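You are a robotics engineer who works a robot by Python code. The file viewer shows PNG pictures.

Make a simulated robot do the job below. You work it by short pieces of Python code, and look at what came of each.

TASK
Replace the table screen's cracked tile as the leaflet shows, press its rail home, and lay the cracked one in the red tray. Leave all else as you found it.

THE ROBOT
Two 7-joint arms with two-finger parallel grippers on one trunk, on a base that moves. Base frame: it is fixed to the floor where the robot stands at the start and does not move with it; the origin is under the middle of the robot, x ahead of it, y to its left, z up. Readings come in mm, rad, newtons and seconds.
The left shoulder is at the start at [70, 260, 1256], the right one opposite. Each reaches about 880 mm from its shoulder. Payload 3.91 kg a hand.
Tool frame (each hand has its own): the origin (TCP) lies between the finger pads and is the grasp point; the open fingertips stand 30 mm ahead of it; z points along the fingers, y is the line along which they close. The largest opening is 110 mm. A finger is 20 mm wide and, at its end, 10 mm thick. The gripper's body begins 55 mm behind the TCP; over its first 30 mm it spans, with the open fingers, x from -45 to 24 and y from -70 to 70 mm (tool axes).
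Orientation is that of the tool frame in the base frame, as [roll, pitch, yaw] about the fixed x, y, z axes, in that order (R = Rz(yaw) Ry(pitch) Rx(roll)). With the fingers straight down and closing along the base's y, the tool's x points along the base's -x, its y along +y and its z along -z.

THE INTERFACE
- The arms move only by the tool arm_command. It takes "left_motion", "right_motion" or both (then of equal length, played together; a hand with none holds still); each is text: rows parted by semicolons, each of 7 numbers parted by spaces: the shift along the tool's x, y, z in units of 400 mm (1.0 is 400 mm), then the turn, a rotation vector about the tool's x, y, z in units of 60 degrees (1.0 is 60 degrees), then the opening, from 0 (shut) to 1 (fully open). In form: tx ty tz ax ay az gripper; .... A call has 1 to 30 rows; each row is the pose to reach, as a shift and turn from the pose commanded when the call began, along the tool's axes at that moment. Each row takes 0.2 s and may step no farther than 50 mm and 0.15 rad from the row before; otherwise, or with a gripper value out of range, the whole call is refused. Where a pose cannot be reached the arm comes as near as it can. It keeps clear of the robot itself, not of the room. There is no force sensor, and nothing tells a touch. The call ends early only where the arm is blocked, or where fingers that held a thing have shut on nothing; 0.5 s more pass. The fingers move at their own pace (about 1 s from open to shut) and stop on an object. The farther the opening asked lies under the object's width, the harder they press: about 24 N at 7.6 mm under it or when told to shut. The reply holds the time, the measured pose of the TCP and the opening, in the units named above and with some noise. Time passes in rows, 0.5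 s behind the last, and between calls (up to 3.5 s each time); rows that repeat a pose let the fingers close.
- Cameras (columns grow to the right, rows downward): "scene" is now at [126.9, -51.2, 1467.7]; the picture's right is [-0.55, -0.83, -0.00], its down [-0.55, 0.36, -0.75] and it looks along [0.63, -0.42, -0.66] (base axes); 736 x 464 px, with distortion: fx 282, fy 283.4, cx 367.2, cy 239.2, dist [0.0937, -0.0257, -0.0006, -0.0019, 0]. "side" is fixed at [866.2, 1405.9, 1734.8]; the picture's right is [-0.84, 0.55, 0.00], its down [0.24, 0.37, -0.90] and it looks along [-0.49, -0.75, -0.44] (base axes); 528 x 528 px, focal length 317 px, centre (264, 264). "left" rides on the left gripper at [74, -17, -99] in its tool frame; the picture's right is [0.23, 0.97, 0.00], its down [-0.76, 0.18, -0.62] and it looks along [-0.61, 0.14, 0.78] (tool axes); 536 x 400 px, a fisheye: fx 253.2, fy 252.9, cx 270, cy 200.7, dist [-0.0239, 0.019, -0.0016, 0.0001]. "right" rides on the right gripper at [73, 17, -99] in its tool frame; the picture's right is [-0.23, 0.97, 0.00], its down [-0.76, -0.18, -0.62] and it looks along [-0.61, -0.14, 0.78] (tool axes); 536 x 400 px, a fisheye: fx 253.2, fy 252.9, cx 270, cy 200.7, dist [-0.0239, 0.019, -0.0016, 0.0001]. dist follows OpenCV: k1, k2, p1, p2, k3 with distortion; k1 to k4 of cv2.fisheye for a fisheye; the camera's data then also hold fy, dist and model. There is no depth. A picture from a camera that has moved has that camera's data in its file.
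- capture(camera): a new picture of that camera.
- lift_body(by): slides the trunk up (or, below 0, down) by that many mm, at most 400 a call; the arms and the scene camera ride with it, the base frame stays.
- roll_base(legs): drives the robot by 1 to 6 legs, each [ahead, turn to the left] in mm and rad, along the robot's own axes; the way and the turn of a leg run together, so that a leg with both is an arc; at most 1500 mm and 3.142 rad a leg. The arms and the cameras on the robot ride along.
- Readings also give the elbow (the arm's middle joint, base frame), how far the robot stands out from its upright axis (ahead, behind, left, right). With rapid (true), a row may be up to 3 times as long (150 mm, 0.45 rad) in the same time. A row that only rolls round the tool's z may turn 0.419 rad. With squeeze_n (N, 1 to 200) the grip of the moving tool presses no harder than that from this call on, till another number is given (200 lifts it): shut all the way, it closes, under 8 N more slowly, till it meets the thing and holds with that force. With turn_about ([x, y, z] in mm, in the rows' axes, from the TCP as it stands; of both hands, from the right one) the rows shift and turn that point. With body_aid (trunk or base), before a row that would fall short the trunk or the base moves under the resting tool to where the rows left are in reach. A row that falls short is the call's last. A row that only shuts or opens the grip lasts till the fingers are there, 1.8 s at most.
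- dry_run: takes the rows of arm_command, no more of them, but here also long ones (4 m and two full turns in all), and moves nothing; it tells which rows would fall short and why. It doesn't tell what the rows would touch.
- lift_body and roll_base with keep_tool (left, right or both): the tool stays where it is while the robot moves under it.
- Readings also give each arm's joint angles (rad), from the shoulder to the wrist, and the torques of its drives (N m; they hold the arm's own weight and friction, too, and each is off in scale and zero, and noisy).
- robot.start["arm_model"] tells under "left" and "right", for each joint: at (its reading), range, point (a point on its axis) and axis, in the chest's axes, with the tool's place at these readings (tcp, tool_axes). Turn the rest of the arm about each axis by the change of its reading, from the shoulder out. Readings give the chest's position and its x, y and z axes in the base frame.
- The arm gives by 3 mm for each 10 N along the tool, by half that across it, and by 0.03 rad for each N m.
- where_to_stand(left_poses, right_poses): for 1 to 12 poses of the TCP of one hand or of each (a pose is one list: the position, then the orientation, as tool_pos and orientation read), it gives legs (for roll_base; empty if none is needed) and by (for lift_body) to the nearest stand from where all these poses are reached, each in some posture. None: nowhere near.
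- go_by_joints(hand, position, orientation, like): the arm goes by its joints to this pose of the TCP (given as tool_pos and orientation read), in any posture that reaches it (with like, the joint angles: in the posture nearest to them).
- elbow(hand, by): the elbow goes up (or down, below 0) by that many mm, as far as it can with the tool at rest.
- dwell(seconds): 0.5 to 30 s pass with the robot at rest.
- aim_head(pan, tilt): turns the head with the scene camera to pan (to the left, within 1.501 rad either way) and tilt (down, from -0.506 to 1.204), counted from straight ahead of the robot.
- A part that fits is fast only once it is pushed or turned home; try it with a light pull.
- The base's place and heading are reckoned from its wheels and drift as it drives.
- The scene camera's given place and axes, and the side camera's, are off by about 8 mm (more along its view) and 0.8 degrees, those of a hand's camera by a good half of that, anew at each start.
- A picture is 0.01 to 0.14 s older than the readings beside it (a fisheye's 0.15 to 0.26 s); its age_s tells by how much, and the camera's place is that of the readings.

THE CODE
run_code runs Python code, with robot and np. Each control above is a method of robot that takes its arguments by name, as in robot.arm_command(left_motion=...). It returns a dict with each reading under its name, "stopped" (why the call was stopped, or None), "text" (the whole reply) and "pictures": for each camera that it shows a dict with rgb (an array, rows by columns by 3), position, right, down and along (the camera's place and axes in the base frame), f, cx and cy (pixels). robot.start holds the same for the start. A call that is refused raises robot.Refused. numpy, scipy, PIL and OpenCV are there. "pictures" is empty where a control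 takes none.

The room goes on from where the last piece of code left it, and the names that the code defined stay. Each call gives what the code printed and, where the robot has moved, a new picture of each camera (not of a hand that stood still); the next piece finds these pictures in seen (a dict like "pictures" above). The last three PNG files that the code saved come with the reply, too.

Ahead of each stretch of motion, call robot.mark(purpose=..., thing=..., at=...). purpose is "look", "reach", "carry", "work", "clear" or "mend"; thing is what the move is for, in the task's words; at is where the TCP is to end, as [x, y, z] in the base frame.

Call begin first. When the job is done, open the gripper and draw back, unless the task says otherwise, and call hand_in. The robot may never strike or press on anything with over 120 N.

Request:
begin()

```text
The code runs in /workdir/runs/start0.
t: 0.0
left_tool_pos: [527.4, -13.6, 1172.6]
left_orientation: [-3.14, 0.0, 3.142]
left_opening: 109.9
left_joint angles: [2.353, -0.171, -2.285, 1.463, -0.766, 0.848, -3.009]
left_joint torques: [16.82, 8.14, 4.11, -4.99, 0.11, 0.24, 0.12]
left_elbow: [346.9, 171.8, 1501.5]
right_tool_pos: [342.2, -456.1, 1200.3]
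right_orientation: [3.14, 0.001, -3.14]
right_opening: 109.9
right_joint angles: [-0.054, 2.239, 0.267, 2.229, -1.25, 0.625, 2.443]
right_joint torques: [8.54, 12.33, 5.37, -3.48, -0.02, 0.01, 0.01]
right_elbow: [115.0, -553.3, 1495.2]
trunk travel left (down, up): [-766.0, 174.0]
robot x, y, heading: [1.5, 2.2, -0.003]
stands out: [575.0, 284.0, 326.0, 636.0]
chest position: [-0.3, -1.0, 1255.8]
chest axes: [[1.0, 0.0, -0.0001], [0.0, 1.0, 0.0002], [0.0001, -0.0002, 1.0]]
head pan, tilt: [-0.586, 0.721]
at 0 s; pictures: scene, right, left, side
```

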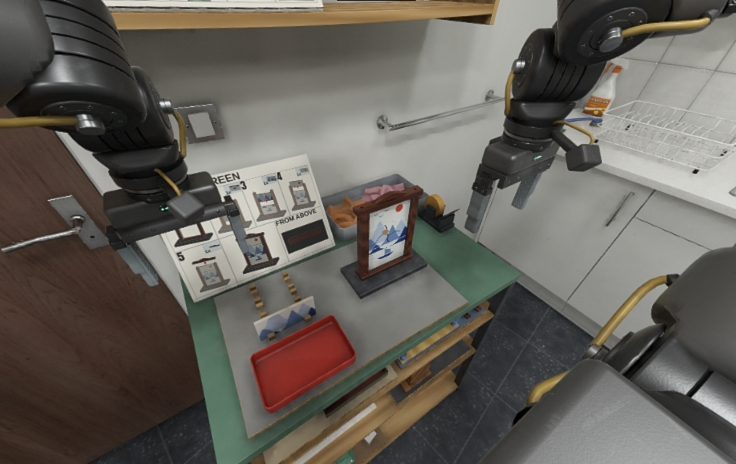

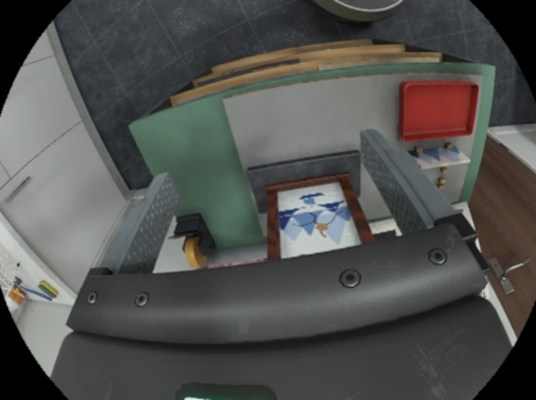

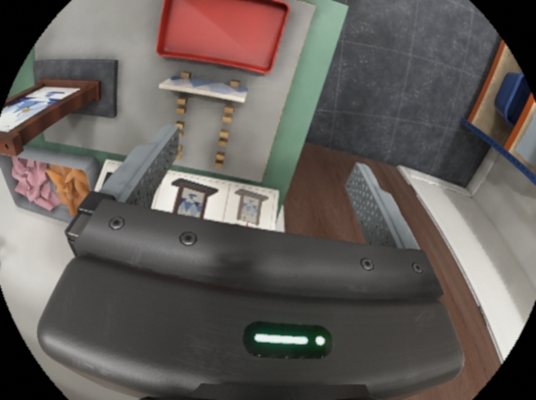

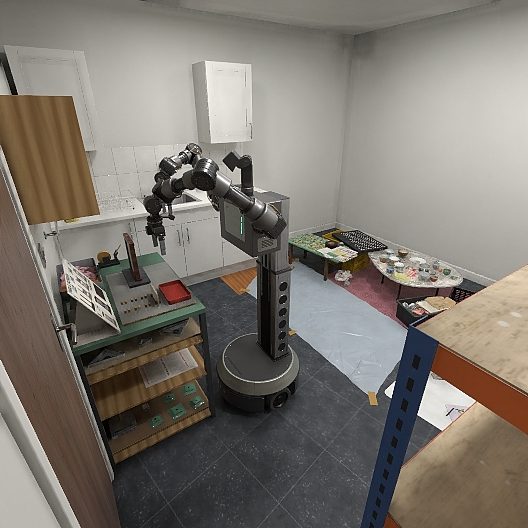

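```python
import cv2, json
from PIL import Image
print(robot.start.keys())
for k,v in robot.start['pictures'].items():
    print(k,{a:(b if a!='rgb' else b.shape) for a,b in v.items()})
print(robot.start['arm_model'])
def crop(p,box,s,name):
    im=p['rgb'] if isinstance(p,dict) else p
    x0,y0,x1,y1=box
    c=cv2.resize(np.ascontiguousarray(im[y0:y1,x0:x1]),None,fx=s,fy=s,interpolation=cv2.INTER_CUBIC)
    Image.fromarray(c).save(name)
P0=robot.start['pictures']
crop(P0['scene'],(150,140,350,310),6,'a.png')
crop(P0['scene'],(320,170,460,310),7,'b.png')
crop(P0['right'],(230,140,400,280),6,'c.png')
```

```text
dict_keys(['stopped', 'text', 't', 'left_tool_pos', 'left_orientation', 'left_opening', 'left_joint angles', 'left_joint torques', 'left_elbow', 'right_tool_pos', 'right_orientation', 'right_opening', 'right_joint angles', 'right_joint torques', 'right_elbow', 'trunk travel left (down, up)', 'robot x, y, heading', 'stands out', 'chest position', 'chest axes', 'head pan, tilt', 'pictures', 'arm_model'])
scene {'position': array([ 126.9,  -51.2, 1467.7]), 'right': array([-5.527e-01, -8.334e-01, -1.000e-04]), 'down': array([-0.5497,  0.3647, -0.7515]), 'along': array([ 0.6263, -0.4153, -0.6597]), 'f': 282.0, 'cx': 367.2, 'cy': 239.2, 'fy': 283.4, 'dist': array([ 0.0937, -0.0257, -0.0006, -0.0019,  0.    ]), 'model': 'radial', 'age_s': 0.035, 'rgb': (464, 736, 3)}
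right {'position': array([ 267.8, -440.6, 1297.2]), 'right': array([ 0.2272,  0.9739, -0.    ]), 'down': array([ 0.7626, -0.178 ,  0.622 ]), 'along': array([ 0.6057, -0.1413, -0.7831]), 'f': 253.2, 'cx': 270.0, 'cy': 200.7, 'fy': 252.9, 'dist': array([-0.0239,  0.019 , -0.0016,  0.0001]), 'model': 'fisheye', 'age_s': 0.193, 'rgb': (400, 536, 3)}
left {'position': array([ 454.7,  -31.6, 1271.3]), 'right': array([-2.265e-01,  9.740e-01, -5.000e-04]), 'down': array([0.7617, 0.1774, 0.6231]), 'along': array([ 0.607 ,  0.1408, -0.7821]), 'f': 253.2, 'cx': 270.0, 'cy': 200.7, 'fy': 252.9, 'dist': array([-0.0239,  0.019 , -0.0016,  0.0001]), 'model': 'fisheye', 'age_s': 0.171, 'rgb': (400, 536, 3)}
side {'position': array([ 866.2, 1405.9, 1734.8]), 'right': array([-0.8358,  0.5491,  0.    ]), 'down': array([ 0.2417,  0.3679, -0.8979]), 'along': array([-0.493 , -0.7504, -0.4402]), 'f': 316.8, 'cx': 264.0, 'cy': 264.0, 'age_s': 0.041, 'rgb': (528, 528, 3)}
{'left': {'at': [2.35218, -0.17052, -2.28464, 1.46189, -0.76603, 0.8484, -3.00842], 'range': [[-1.15192, 2.96706], [-0.40143, 2.56563], [-2.56563, 2.56563], [0.03491, 2.51327], [-1.46608, 1.46608], [-2.00713, 2.00713], [-3.00197, 3.00197]], 'point': [[69.8, 188.1, 0.0], [69.8, 260.5, 0.0], [149.2, 241.2, 78.8], [346.0, 173.2, 245.5], [469.4, -5.7, 158.2], [527.0, -13.4, 107.0], [527.0, -13.5, 52.0]], 'axis': [[0.0, -1.0, 0.0002], [-0.7043, 0.0002, 0.7099], [-0.6996, 0.1696, -0.6941], [0.6113, 0.6451, -0.4585], [-0.6552, 0.0876, -0.7504], [0.1328, 0.9911, -0.0003], [-0.0002, 0.0003, 1.0]], 'slides': [False, False, False, False, False, False, False], 'tcp': [527.1, -13.5, -83.0], 'tool_axes': [[-1.0, -0.0001, -0.0002], [-0.0001, 1.0, -0.0003], [0.0002, -0.0003, -1.0]]}, 'right': {'at': [-0.05376, 2.23908, 0.26704, 2.22844, -1.25035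, 0.62413, 2.44433], 'range': [[-1.15192, 2.96706], [-0.40143, 2.56563], [-2.56563, 2.56563], [0.03491, 2.51327], [-1.46608, 1.46608], [-2.00713, 2.00713], [-3.00197, 3.00197]], 'point': [[69.8, -187.5, 0.1], [69.8, -259.8, 0.1], [73.6, -348.9, 70.4], [112.6, -551.7, 239.2], [306.1, -426.5, 198.0], [340.9, -455.7, 135.1], [340.9, -455.7, 80.1]], 'axis': [[0.0, -1.0, 0.0002], [-0.9986, 0.0, 0.0535], [0.0332, -0.7847, 0.6189], [-0.223, 0.5979, 0.77], [0.6217, -0.5211, 0.5847], [0.6424, 0.7664, 0.0], [0.0003, -0.0003, -1.0]], 'slides': [False, False, False, False, False, False, False], 'tcp': [340.9, -455.7, -54.9], 'tool_axes': [[-1.0, 0.0003, -0.0003], [0.0003, 1.0, -0.0003], [0.0003, -0.0003, -1.0]]}}
at 0 s; pictures: a.png, b.png, c.png
```

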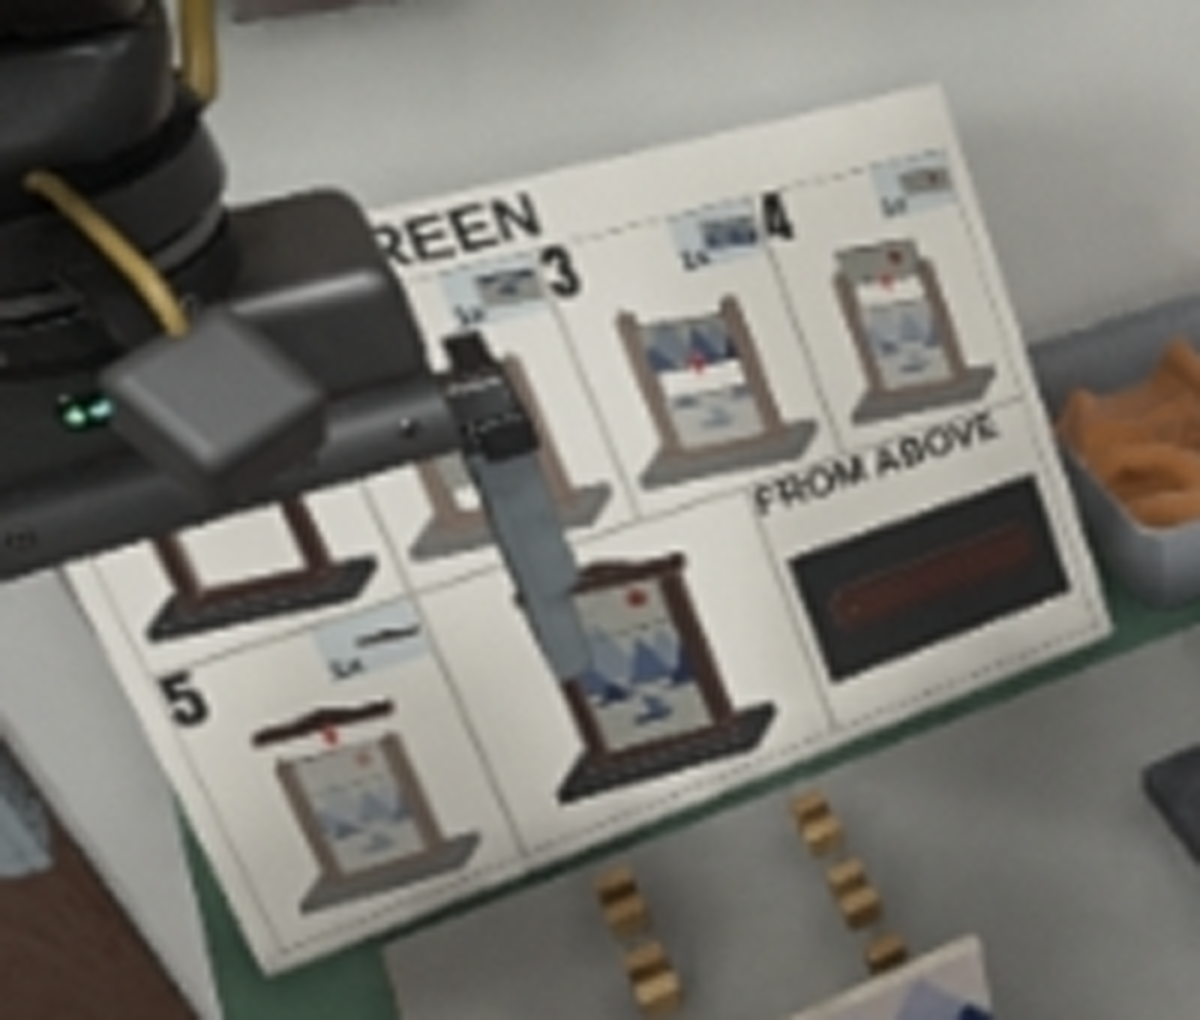

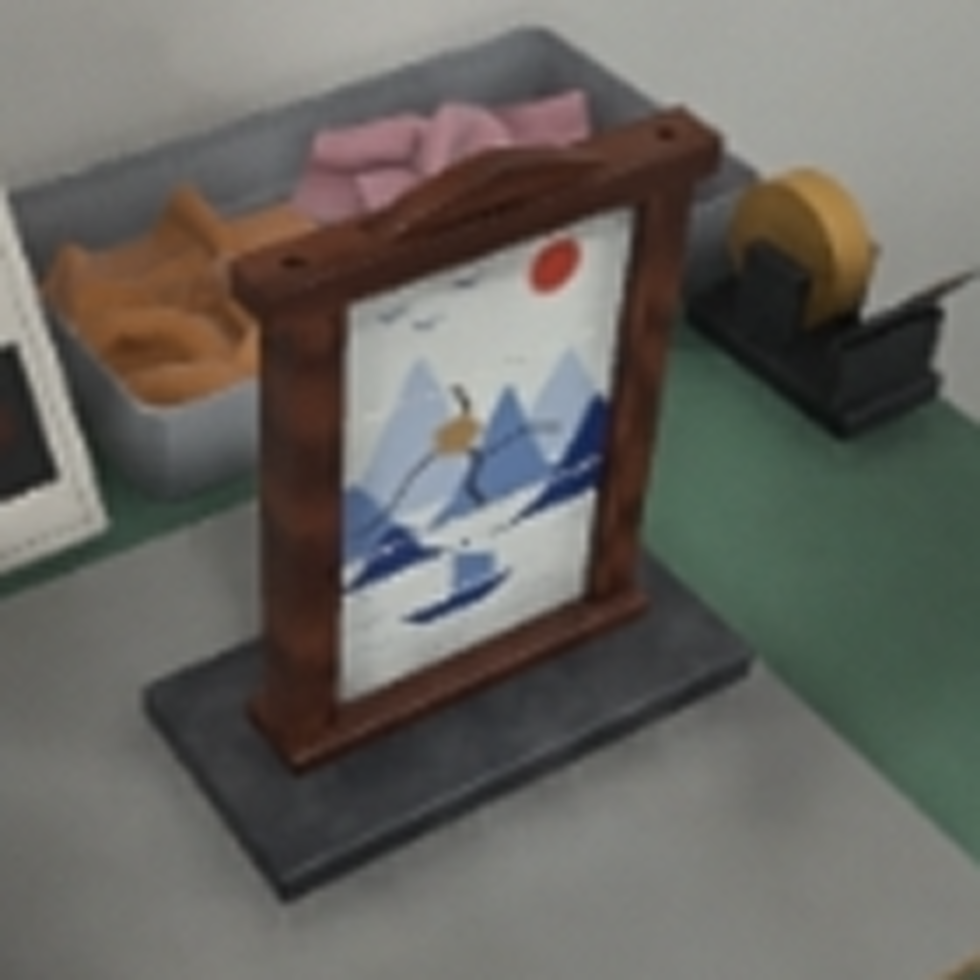

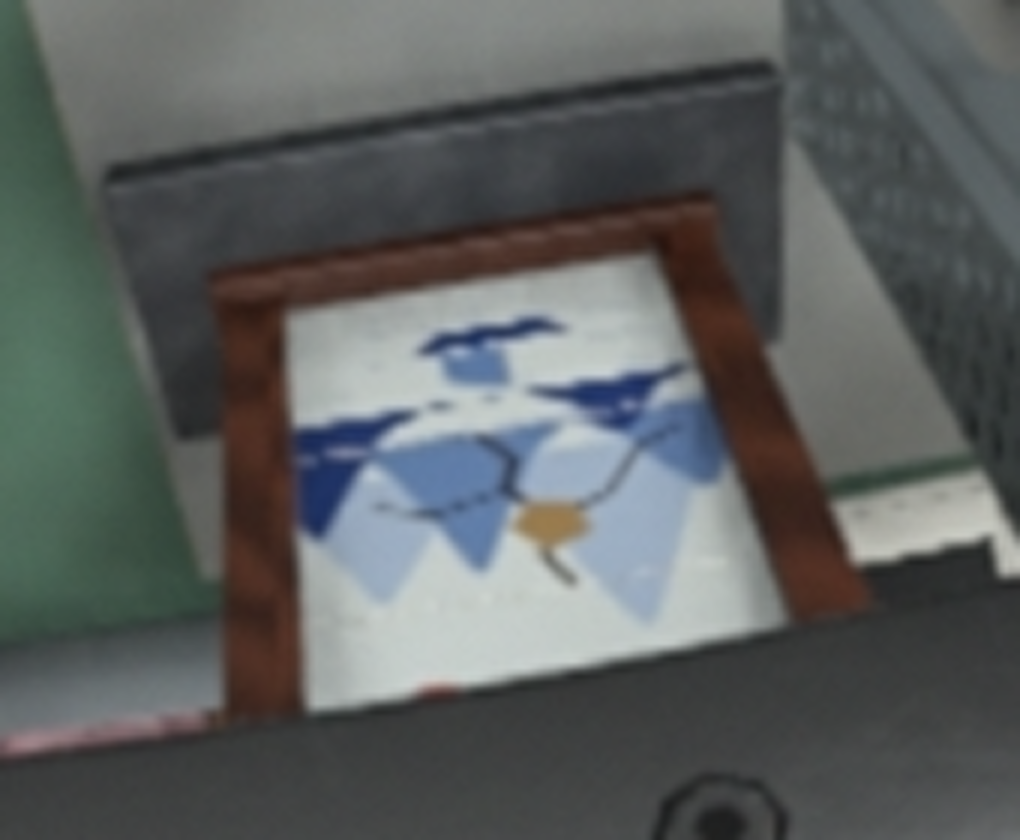

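```python
from scipy.spatial.transform import Rotation as Rot
from scipy.optimize import least_squares
np.set_printoptions(precision=2,suppress=True,linewidth=160)
def Kof(p): return np.array([[p['f'],0,p['cx']],[0,p.get('fy',p['f']),p['cy']],[0,0,1.]])
def Rc(p): 
    M=np.array([p['right'],p['down'],p['along']]).T
    u,s,vt=np.linalg.svd(M); return u@vt
def undist(p,uv):
    uv=np.array(uv,float).reshape(-1,1,2)
    if p.get('model')=='fisheye': n=cv2.fisheye.undistortPoints(uv,Kof(p),np.array(p['dist'],float))
    elif p.get('model')=='radial': n=cv2.undistortPointsIter(uv,Kof(p),np.array(p['dist'],float),None,None,(3,100,1e-9)) if hasattr(cv2,'undistortPointsIter') else cv2.undistortPoints(uv,Kof(p),np.array(p['dist'],float))
    else: n=cv2.undistortPoints(uv,Kof(p),None)
    n=n.reshape(-1,2); d=np.c_[n,np.ones(len(n))]
    return d/np.linalg.norm(d,axis=1)[:,None]
def ray(p,uv): return (Rc(p)@undist(p,uv)[0])
def projc(p,c):
    c=np.atleast_2d(c)
    if p.get('model')=='fisheye':
        r=np.hypot(c[:,0],c[:,1]); th=np.arctan2(r,c[:,2]); k=p['dist']
        td=th*(1+k[0]*th**2+k[1]*th**4+k[2]*th**6+k[3]*th**8); s=td/np.maximum(r,1e-9)
        x=c[:,0]*s;y=c[:,1]*s
    else:
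        x=c[:,0]/c[:,2];y=c[:,1]/c[:,2]
        if p.get('model')=='radial':
            k1,k2,p1,p2,k3=p['dist'];r2=x*x+y*y;g=1+k1*r2+k2*r2*r2+k3*r2**3
            x,y=x*g+2*p1*x*y+p2*(r2+2*x*x), y*g+p1*(r2+2*y*y)+2*p2*x*y
    return np.c_[p['f']*x+p['cx'],p.get('fy',p['f'])*y+p['cy']]
def proj(p,X): return projc(p,(np.atleast_2d(np.array(X,float))-p['position'])@Rc(p))
def onz(p,uv,z):
    d=ray(p,uv);o=p['position'];return o+d*(z-o[2])/d[2]
def onplane(p,uv,P,n):
    d=ray(p,uv);o=p['position'];n=np.array(n,float);return o+d*((np.array(P)-o)@n)/(d@n)
def tri(obs):
    A=np.zeros((3,3));b=np.zeros(3)
    for p,uv in obs:
        d=ray(p,uv);M=np.eye(3)-np.outer(d,d);A+=M;b+=M@p['position']
    X=np.linalg.solve(A,b)
    return X,[np.round(proj(p,X)[0]-uv,1).tolist() for p,uv in obs]
def cap(cam,n=6):
    ps=[robot.capture(camera=cam)['pictures'][cam] for i in range(n)]
    p=dict(ps[-1]); p['rgb']=np.clip(np.mean([q['rgb'].astype(float) for q in ps],0)+.5,0,255).astype(np.uint8)
    for k in('position','right','down','along'): p[k]=np.mean([q[k] for q in ps],0)
    return p
S0=cap('scene');L0=cap('left');R0=cap('right');D0=cap('side')
print(S0['position'],L0['position'],R0['position'])
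crop(S0,(230,260,370,420),7,'a.png')
crop(L0,(140,0,310,170),6,'b.png')
crop(L0,(0,40,140,170),7,'c.png')
```

```text
[ 126.9  -51.2 1467.7] [ 454.7  -31.6 1271.3] [ 267.8 -440.6 1297.2]
at 0 s; pictures: a.png, b.png, c.png
```

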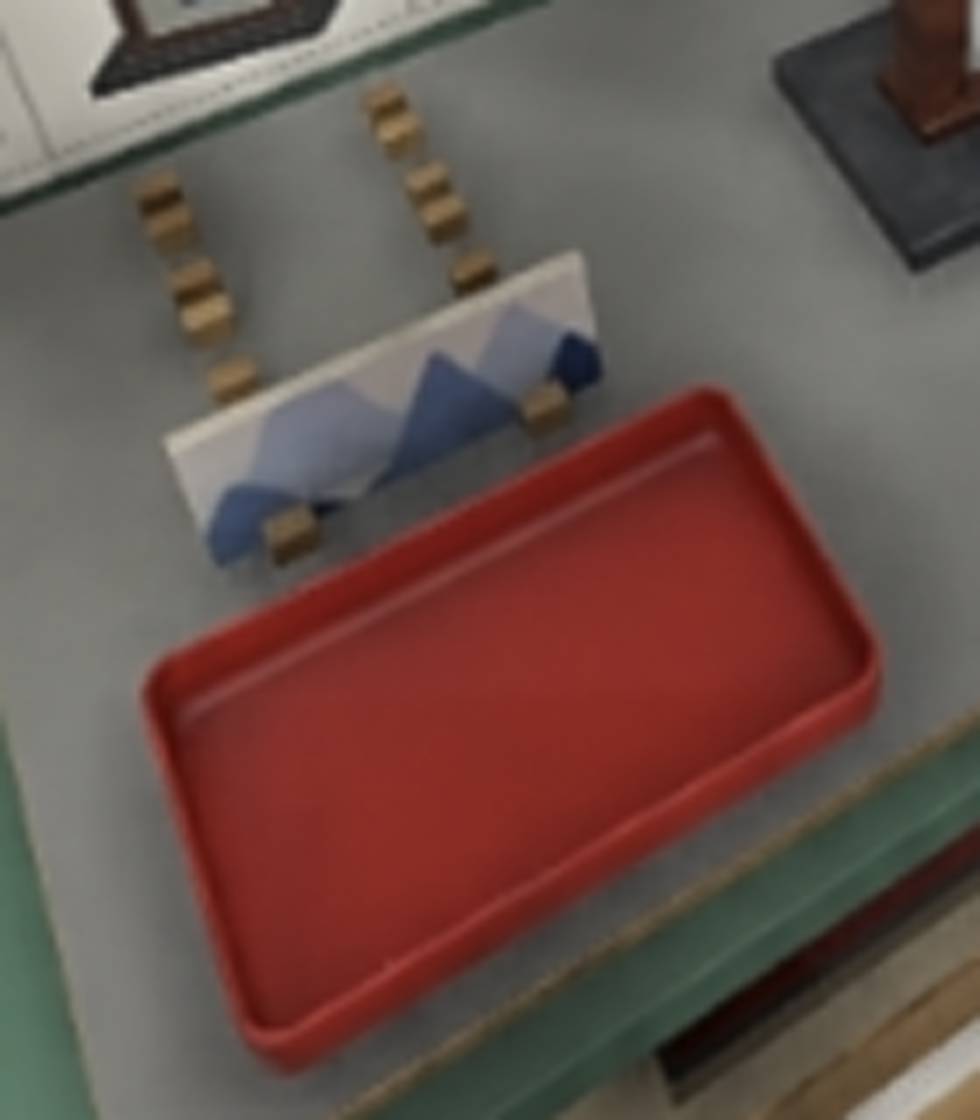

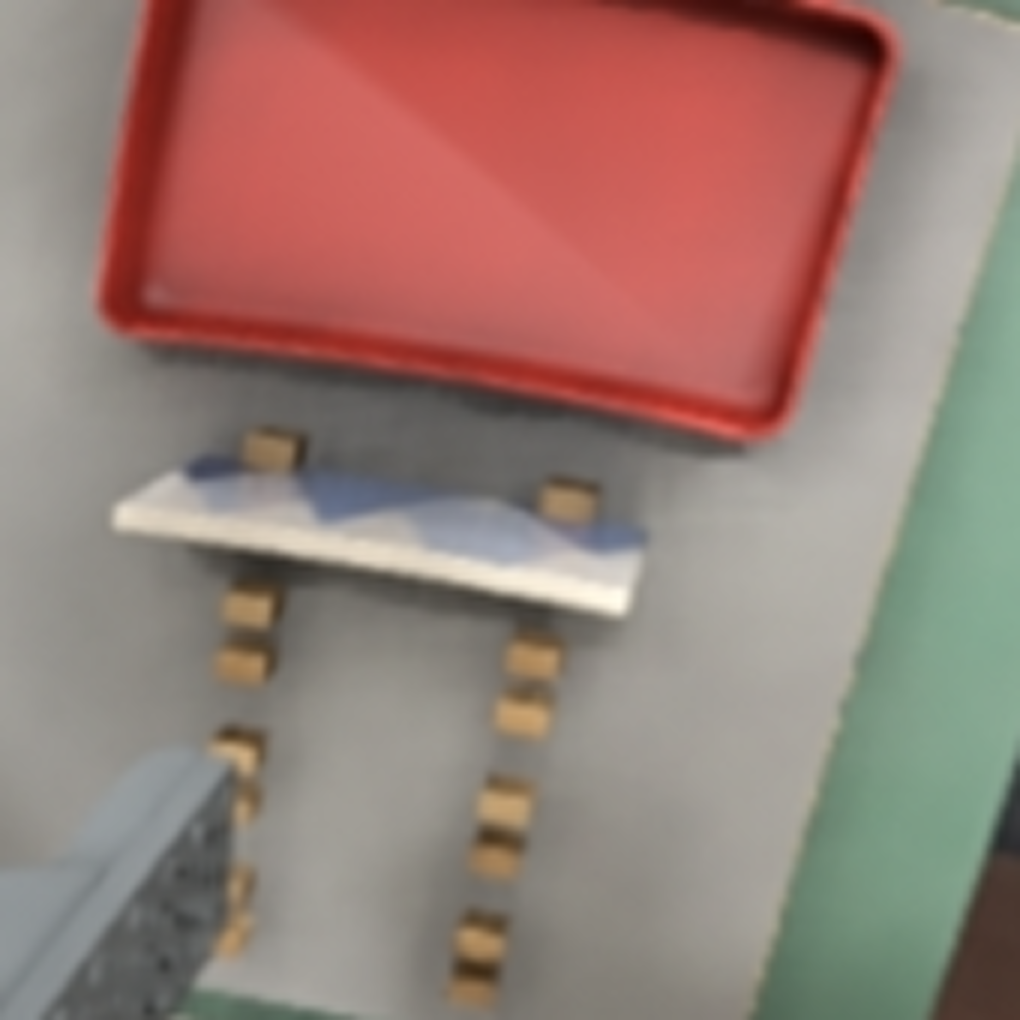

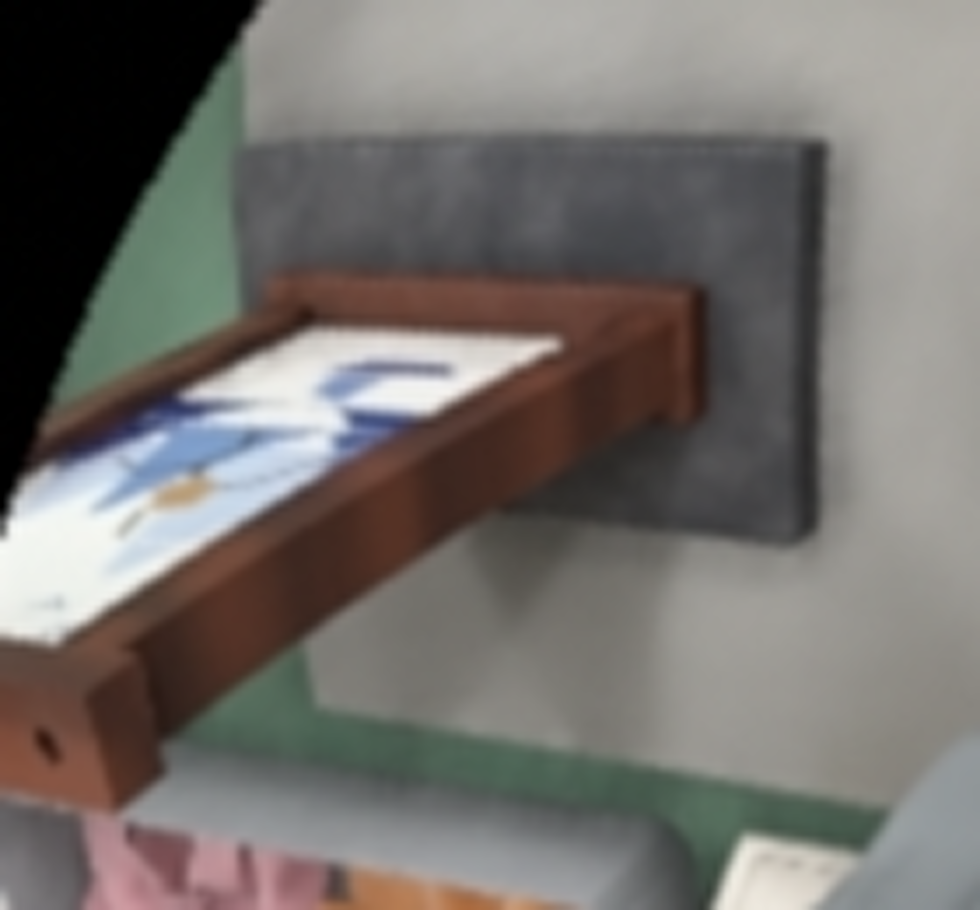

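```python
def U(x0,y0,s): return lambda X,Y:(x0+(X+.5)/s-.5,y0+(Y+.5)/s-.5)
sb=U(320,170,7);rc=U(230,140,6);lc=U(0,40,7);sa=U(230,260,7);lb=U(140,0,6)
pts={
'base FL':[(S0,sb(287,880)),(R0,rc(780,78)),(L0,lc(803,145))],
'base FR':[(S0,sb(752,655)),(R0,rc(107,186)),(L0,lc(235,150))],
'base BL':[(S0,sb(142,692)),(L0,lc(795,543))],
'holeL':[(S0,sb(293,262)),(L0,lc(45,745))],
'chip':[(S0,sb(455,435)),(R0,rc(551,523)),(L0,lc(183,493))],
'spare L':[(S0,sa(165,440)),(L0,lb(628,602))],
'spare R':[(S0,sa(580,254)),(L0,lb(115,520))],
'peg last L':[(S0,sa(158,185)),(L0,lb(472,992))],
'peg front L':[(S0,sa(290,523)),(L0,lb(568,502))],
'peg front R':[(S0,sa(545,400)),(L0,lb(270,450))],
}
for k,o in pts.items():
    print(k,*tri(o))
    if len(o)==3: print('   RL only',*tri(o[1:]))
crop(R0,(380,60,500,200),8,'a.png')
crop(D0,(50,210,210,350),7,'b.png')
crop(L0,(140,160,300,240),7,'c.png')
```

```text
base FL [ 538.05 -306.51  837.95] [[1.4, 0.2], [1.1, -0.7], [0.1, 1.8]]
   RL only [ 536.69 -308.34  837.85] [[0.2, -1.1], [-0.7, 1.1]]
base FR [ 533.02 -549.28  832.57] [[1.5, -0.5], [1.4, -1.2], [0.4, 1.4]]
   RL only [ 531.8  -551.53  833.69] [[0.2, -1.2], [-0.6, 1.0]]
base BL [ 643.25 -297.65  857.59] [[0.1, -0.2], [0.2, -0.1]]
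holeL [ 591.8  -343.27 1083.87] [[0.0, 0.8], [-0.8, 1.2]]
chip [ 591.93 -419.8   976.08] [[1.1, -0.1], [1.0, -1.6], [-0.2, 2.2]]
   RL only [ 590.87 -421.27  976.44] [[0.2, -1.8], [-0.9, 1.7]]
spare L [558.31 -42.19 918.27] [[1.3, -0.8], [2.0, 0.1]]
spare R [ 558.91 -178.37  908.39] [[0.3, -0.4], [0.7, -0.2]]
peg last L [698.93 -69.71 878.88] [[0.6, -0.5], [0.9, -0.1]]
peg front L [549.75 -65.71 860.13] [[1.2, -1.0], [2.0, 0.0]]
peg front R [ 548.06 -153.46  856.27] [[0.5, -0.5], [1.0, -0.2]]
at 0 s; pictures: a.png, b.png, c.png
```

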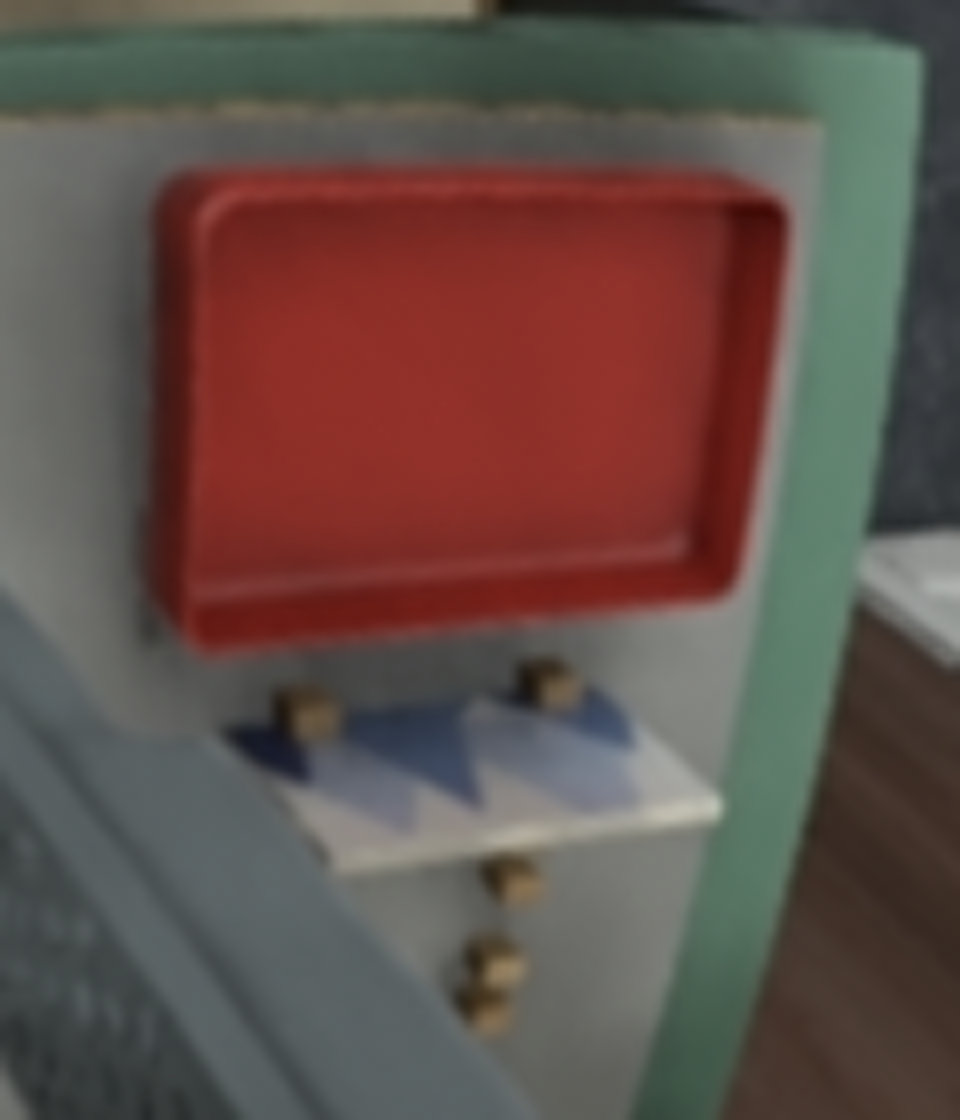

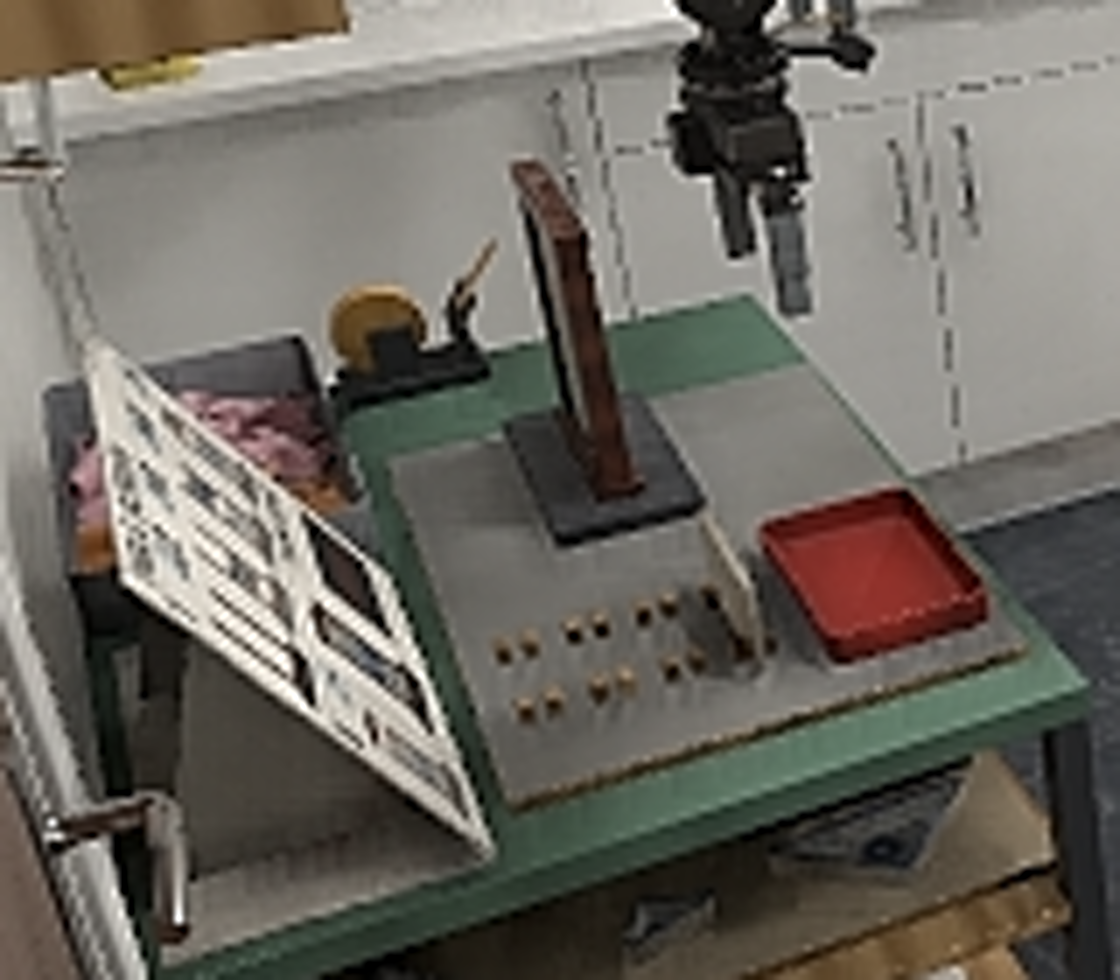

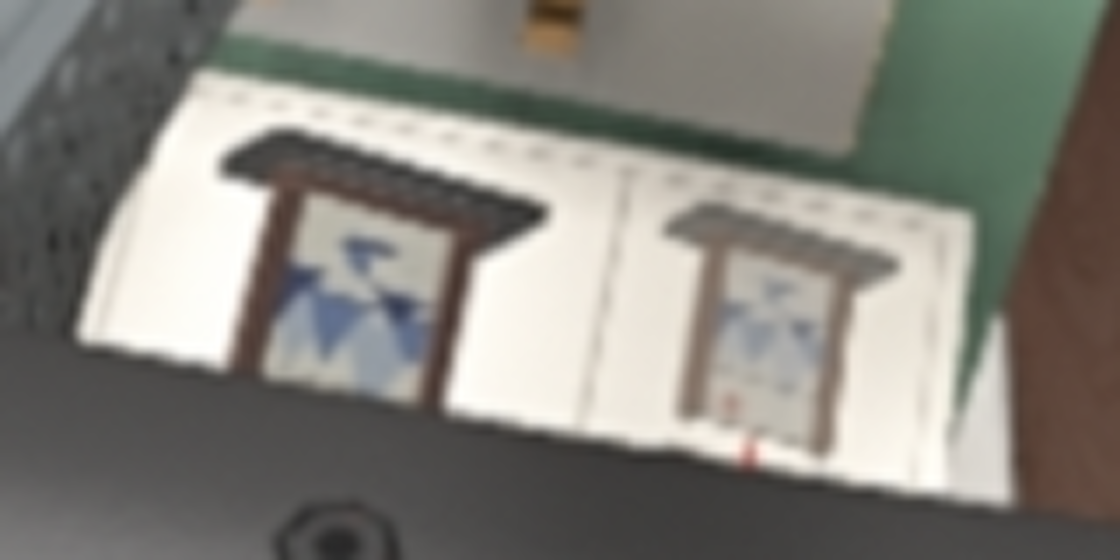

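```python
crop(S0,(0,0,736,464),2,'a.png')
crop(S0,(450,110,620,250),6,'b.png')
crop(D0,(0,80,300,380),4,'c.png')
print(proj(S0,[[342.2,-456.1+55,1170.3],[342.2,-456.1-55,1170.3],[527.4,-13.6+55,1142.6],[527.4,-13.6-55,1142.6]]))
```

```text
[[470.42 225.67]
 [512.92 204.44]
 [161.17 279.24]
 [241.36 250.04]]
at 0 s; pictures: a.png, b.png, c.png
```

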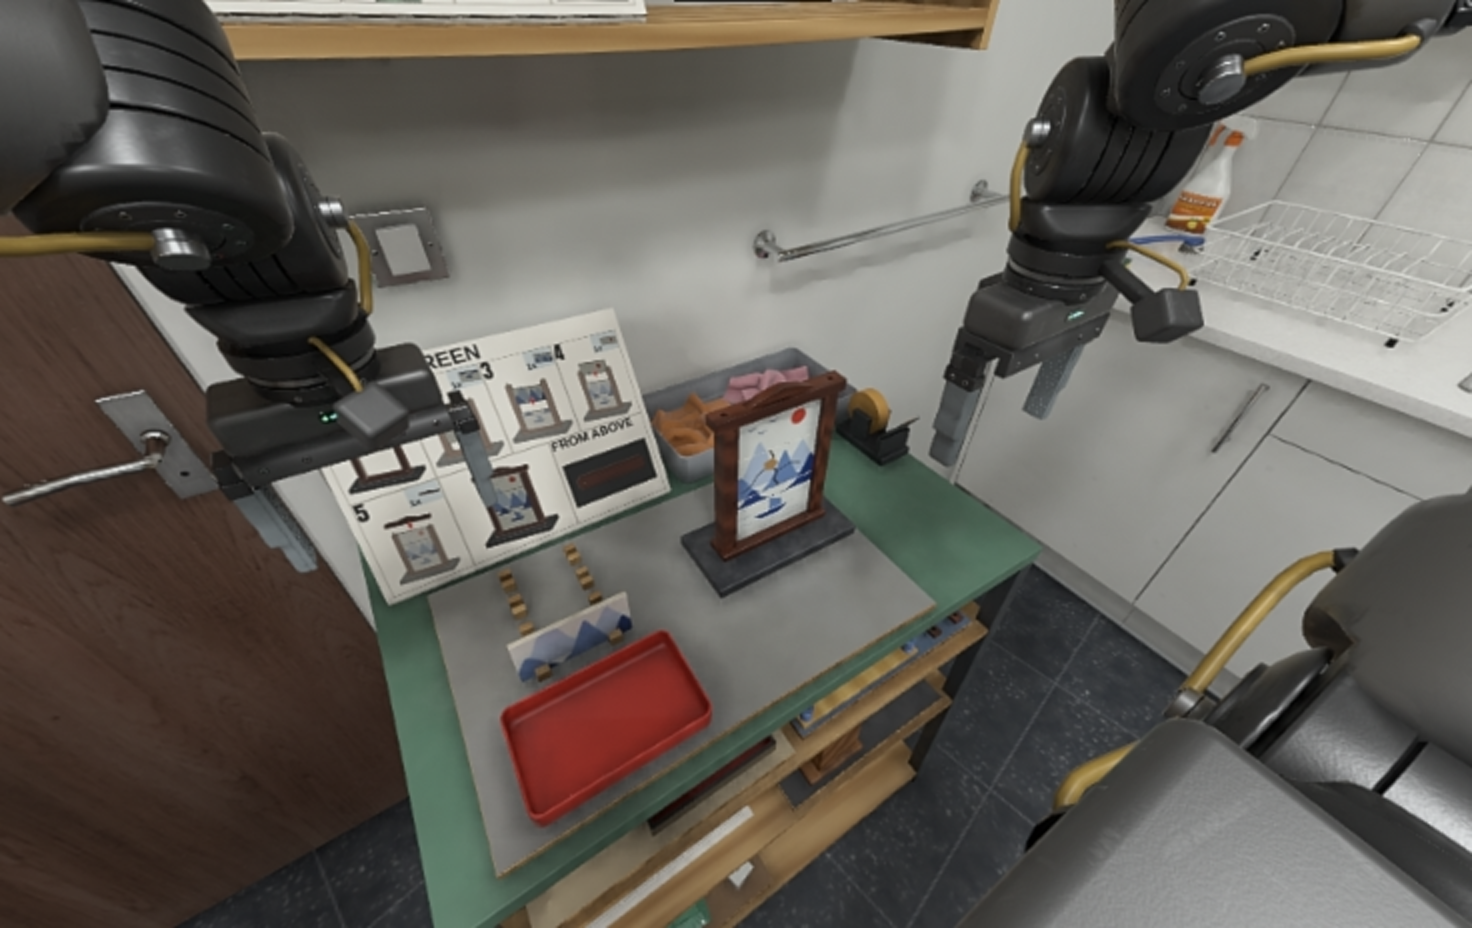

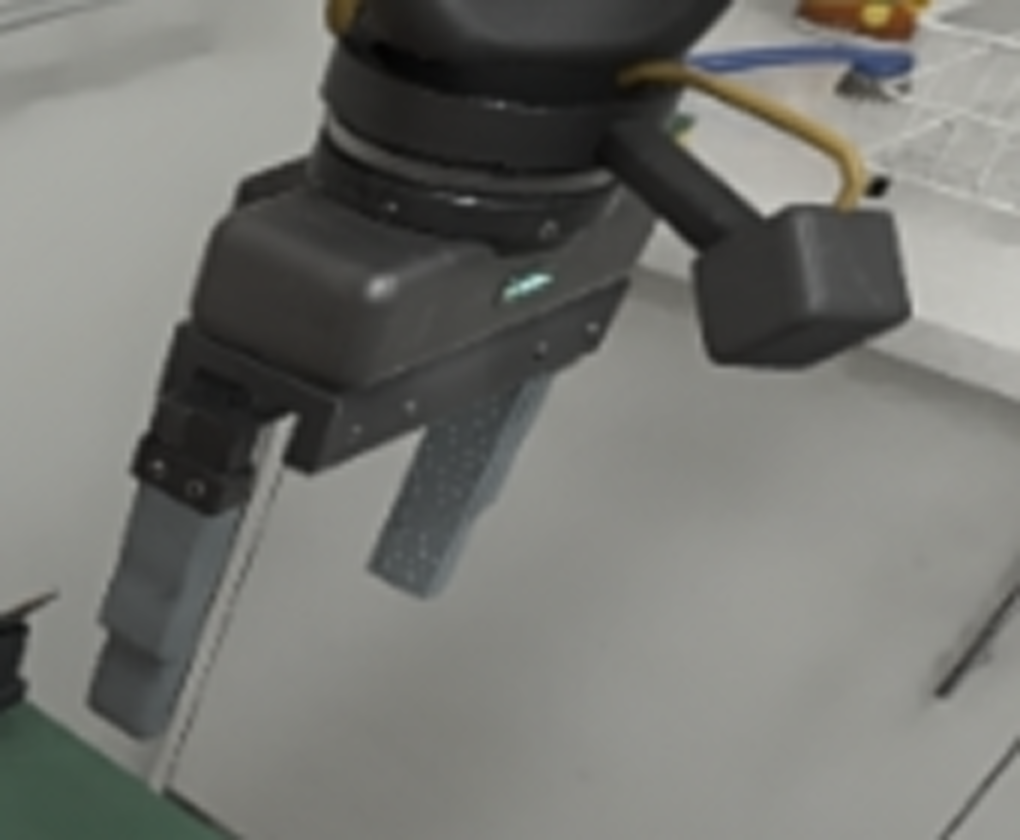

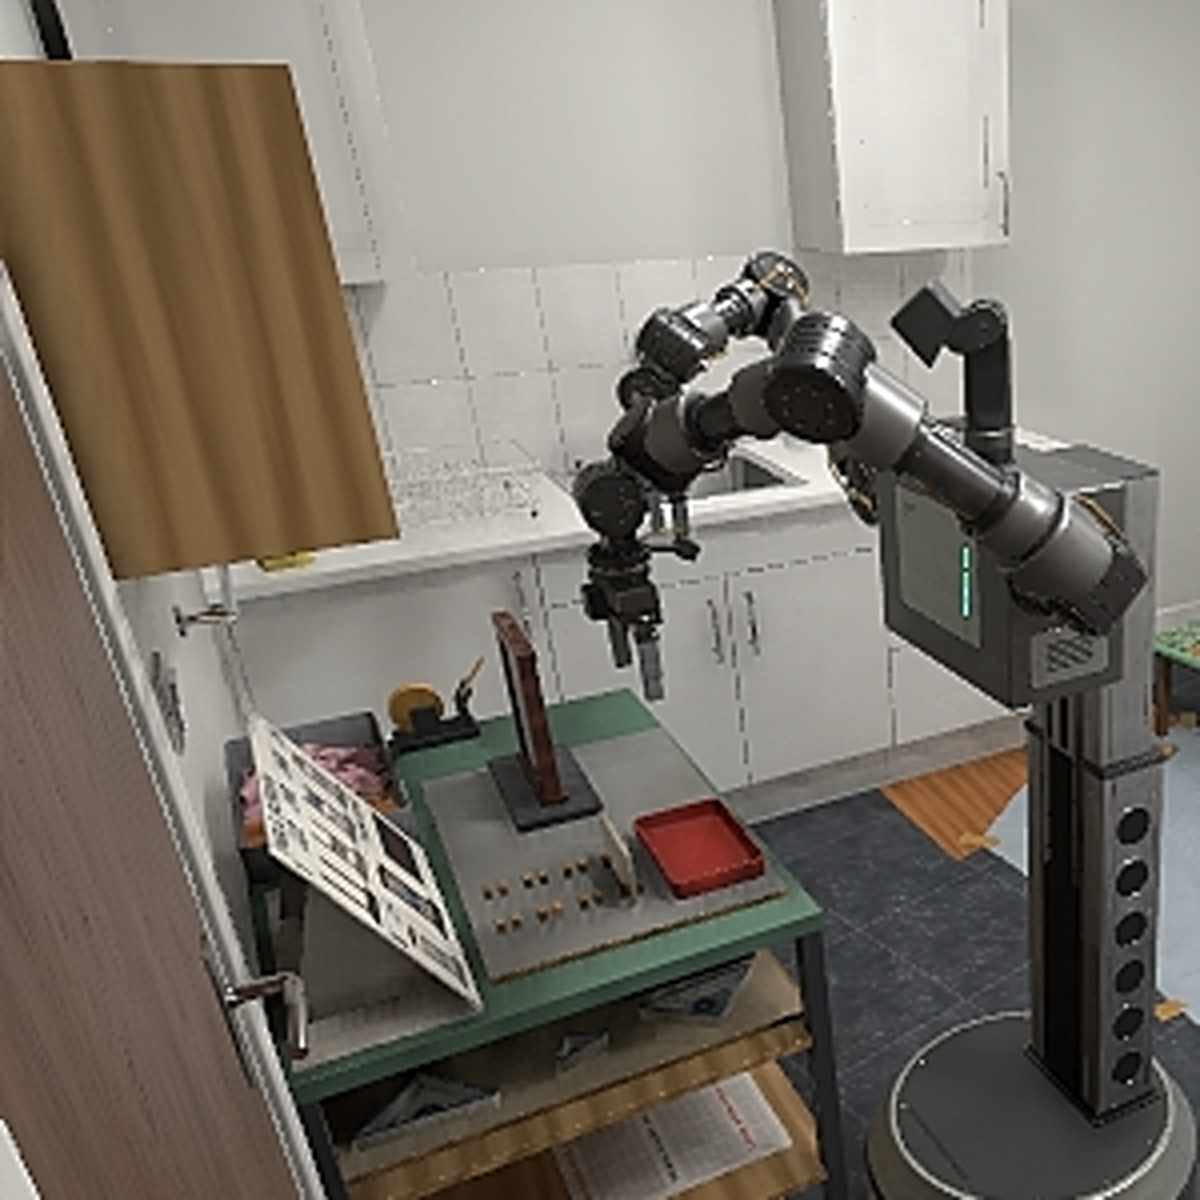

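```python
d=ray(D0,U(0,80,4)(399,538)); s=ray(S0,U(0,0,2)(985,48))
A=np.array([[d[0],-s[0]],[d[2],-s[2]]]);t=np.linalg.solve(A,(S0['position']-D0['position'])[[0,2]])
print(D0['position']+d*t[0],S0['position']+s*t[1])
def pose(r,h): return np.array(r[h+'_tool_pos'],float),Rot.from_euler('xyz',r[h+'_orientation']).as_matrix()
def overlay(p,box,s,name,segs=(),pts=(),gamma=1.0):
    x0,y0,x1,y1=box
    im=(255*(p['rgb'][y0:y1,x0:x1]/255.)**gamma).astype(np.uint8)
    c=cv2.resize(np.ascontiguousarray(im),None,fx=s,fy=s,interpolation=cv2.INTER_CUBIC)
    f=lambda X:((proj(p,X)-[x0,y0]+.5)*s-.5)
    for a,b in segs:
        q=f(np.linspace(a,b,12)); cv2.polylines(c,[np.round(q*16).astype(np.int32)],False,(0,255,0),1,cv2.LINE_AA,4)
    for X in pts:
        q=f(X)[0]; cv2.circle(c,tuple(int(v) for v in np.round(q*16)),48,(255,0,255),1,cv2.LINE_AA,4)
    Image.fromarray(c).save(name)
def boxsegs(lo,hi,T=lambda X:X):
    import itertools
    C=[np.array(c,float) for c in itertools.product(*zip(lo,hi))]
    return [(T(C[i]),T(C[j])) for i in range(8) for j in range(i) if bin(i^j).count('1')==1]
def fingersegs(P,R,op):
    T=lambda X:P+R@X
    return boxsegs([-10,op/2,-30],[10,op/2+10,30],T)+boxsegs([-10,-op/2-10,-30],[10,-op/2,30],T)
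r=robot.capture(camera='right'); print(r['text'])
overlay(R0,(90,110,470,290),4,'a.png',fingersegs(*pose(robot.start,'right'),110))
overlay(L0,(80,110,460,290),4,'b.png',fingersegs(*pose(robot.start,'left'),110))
overlay(S0,(110,160,550,300),4,'c.png',fingersegs(*pose(robot.start,'left'),110)+fingersegs(*pose(robot.start,'right'),110))
```

```text
[ 749.8    90.33 1375.33] [ 749.8  -864.39 1375.33]
taken
at 0 s; pictures: a.png, b.png, c.png
```

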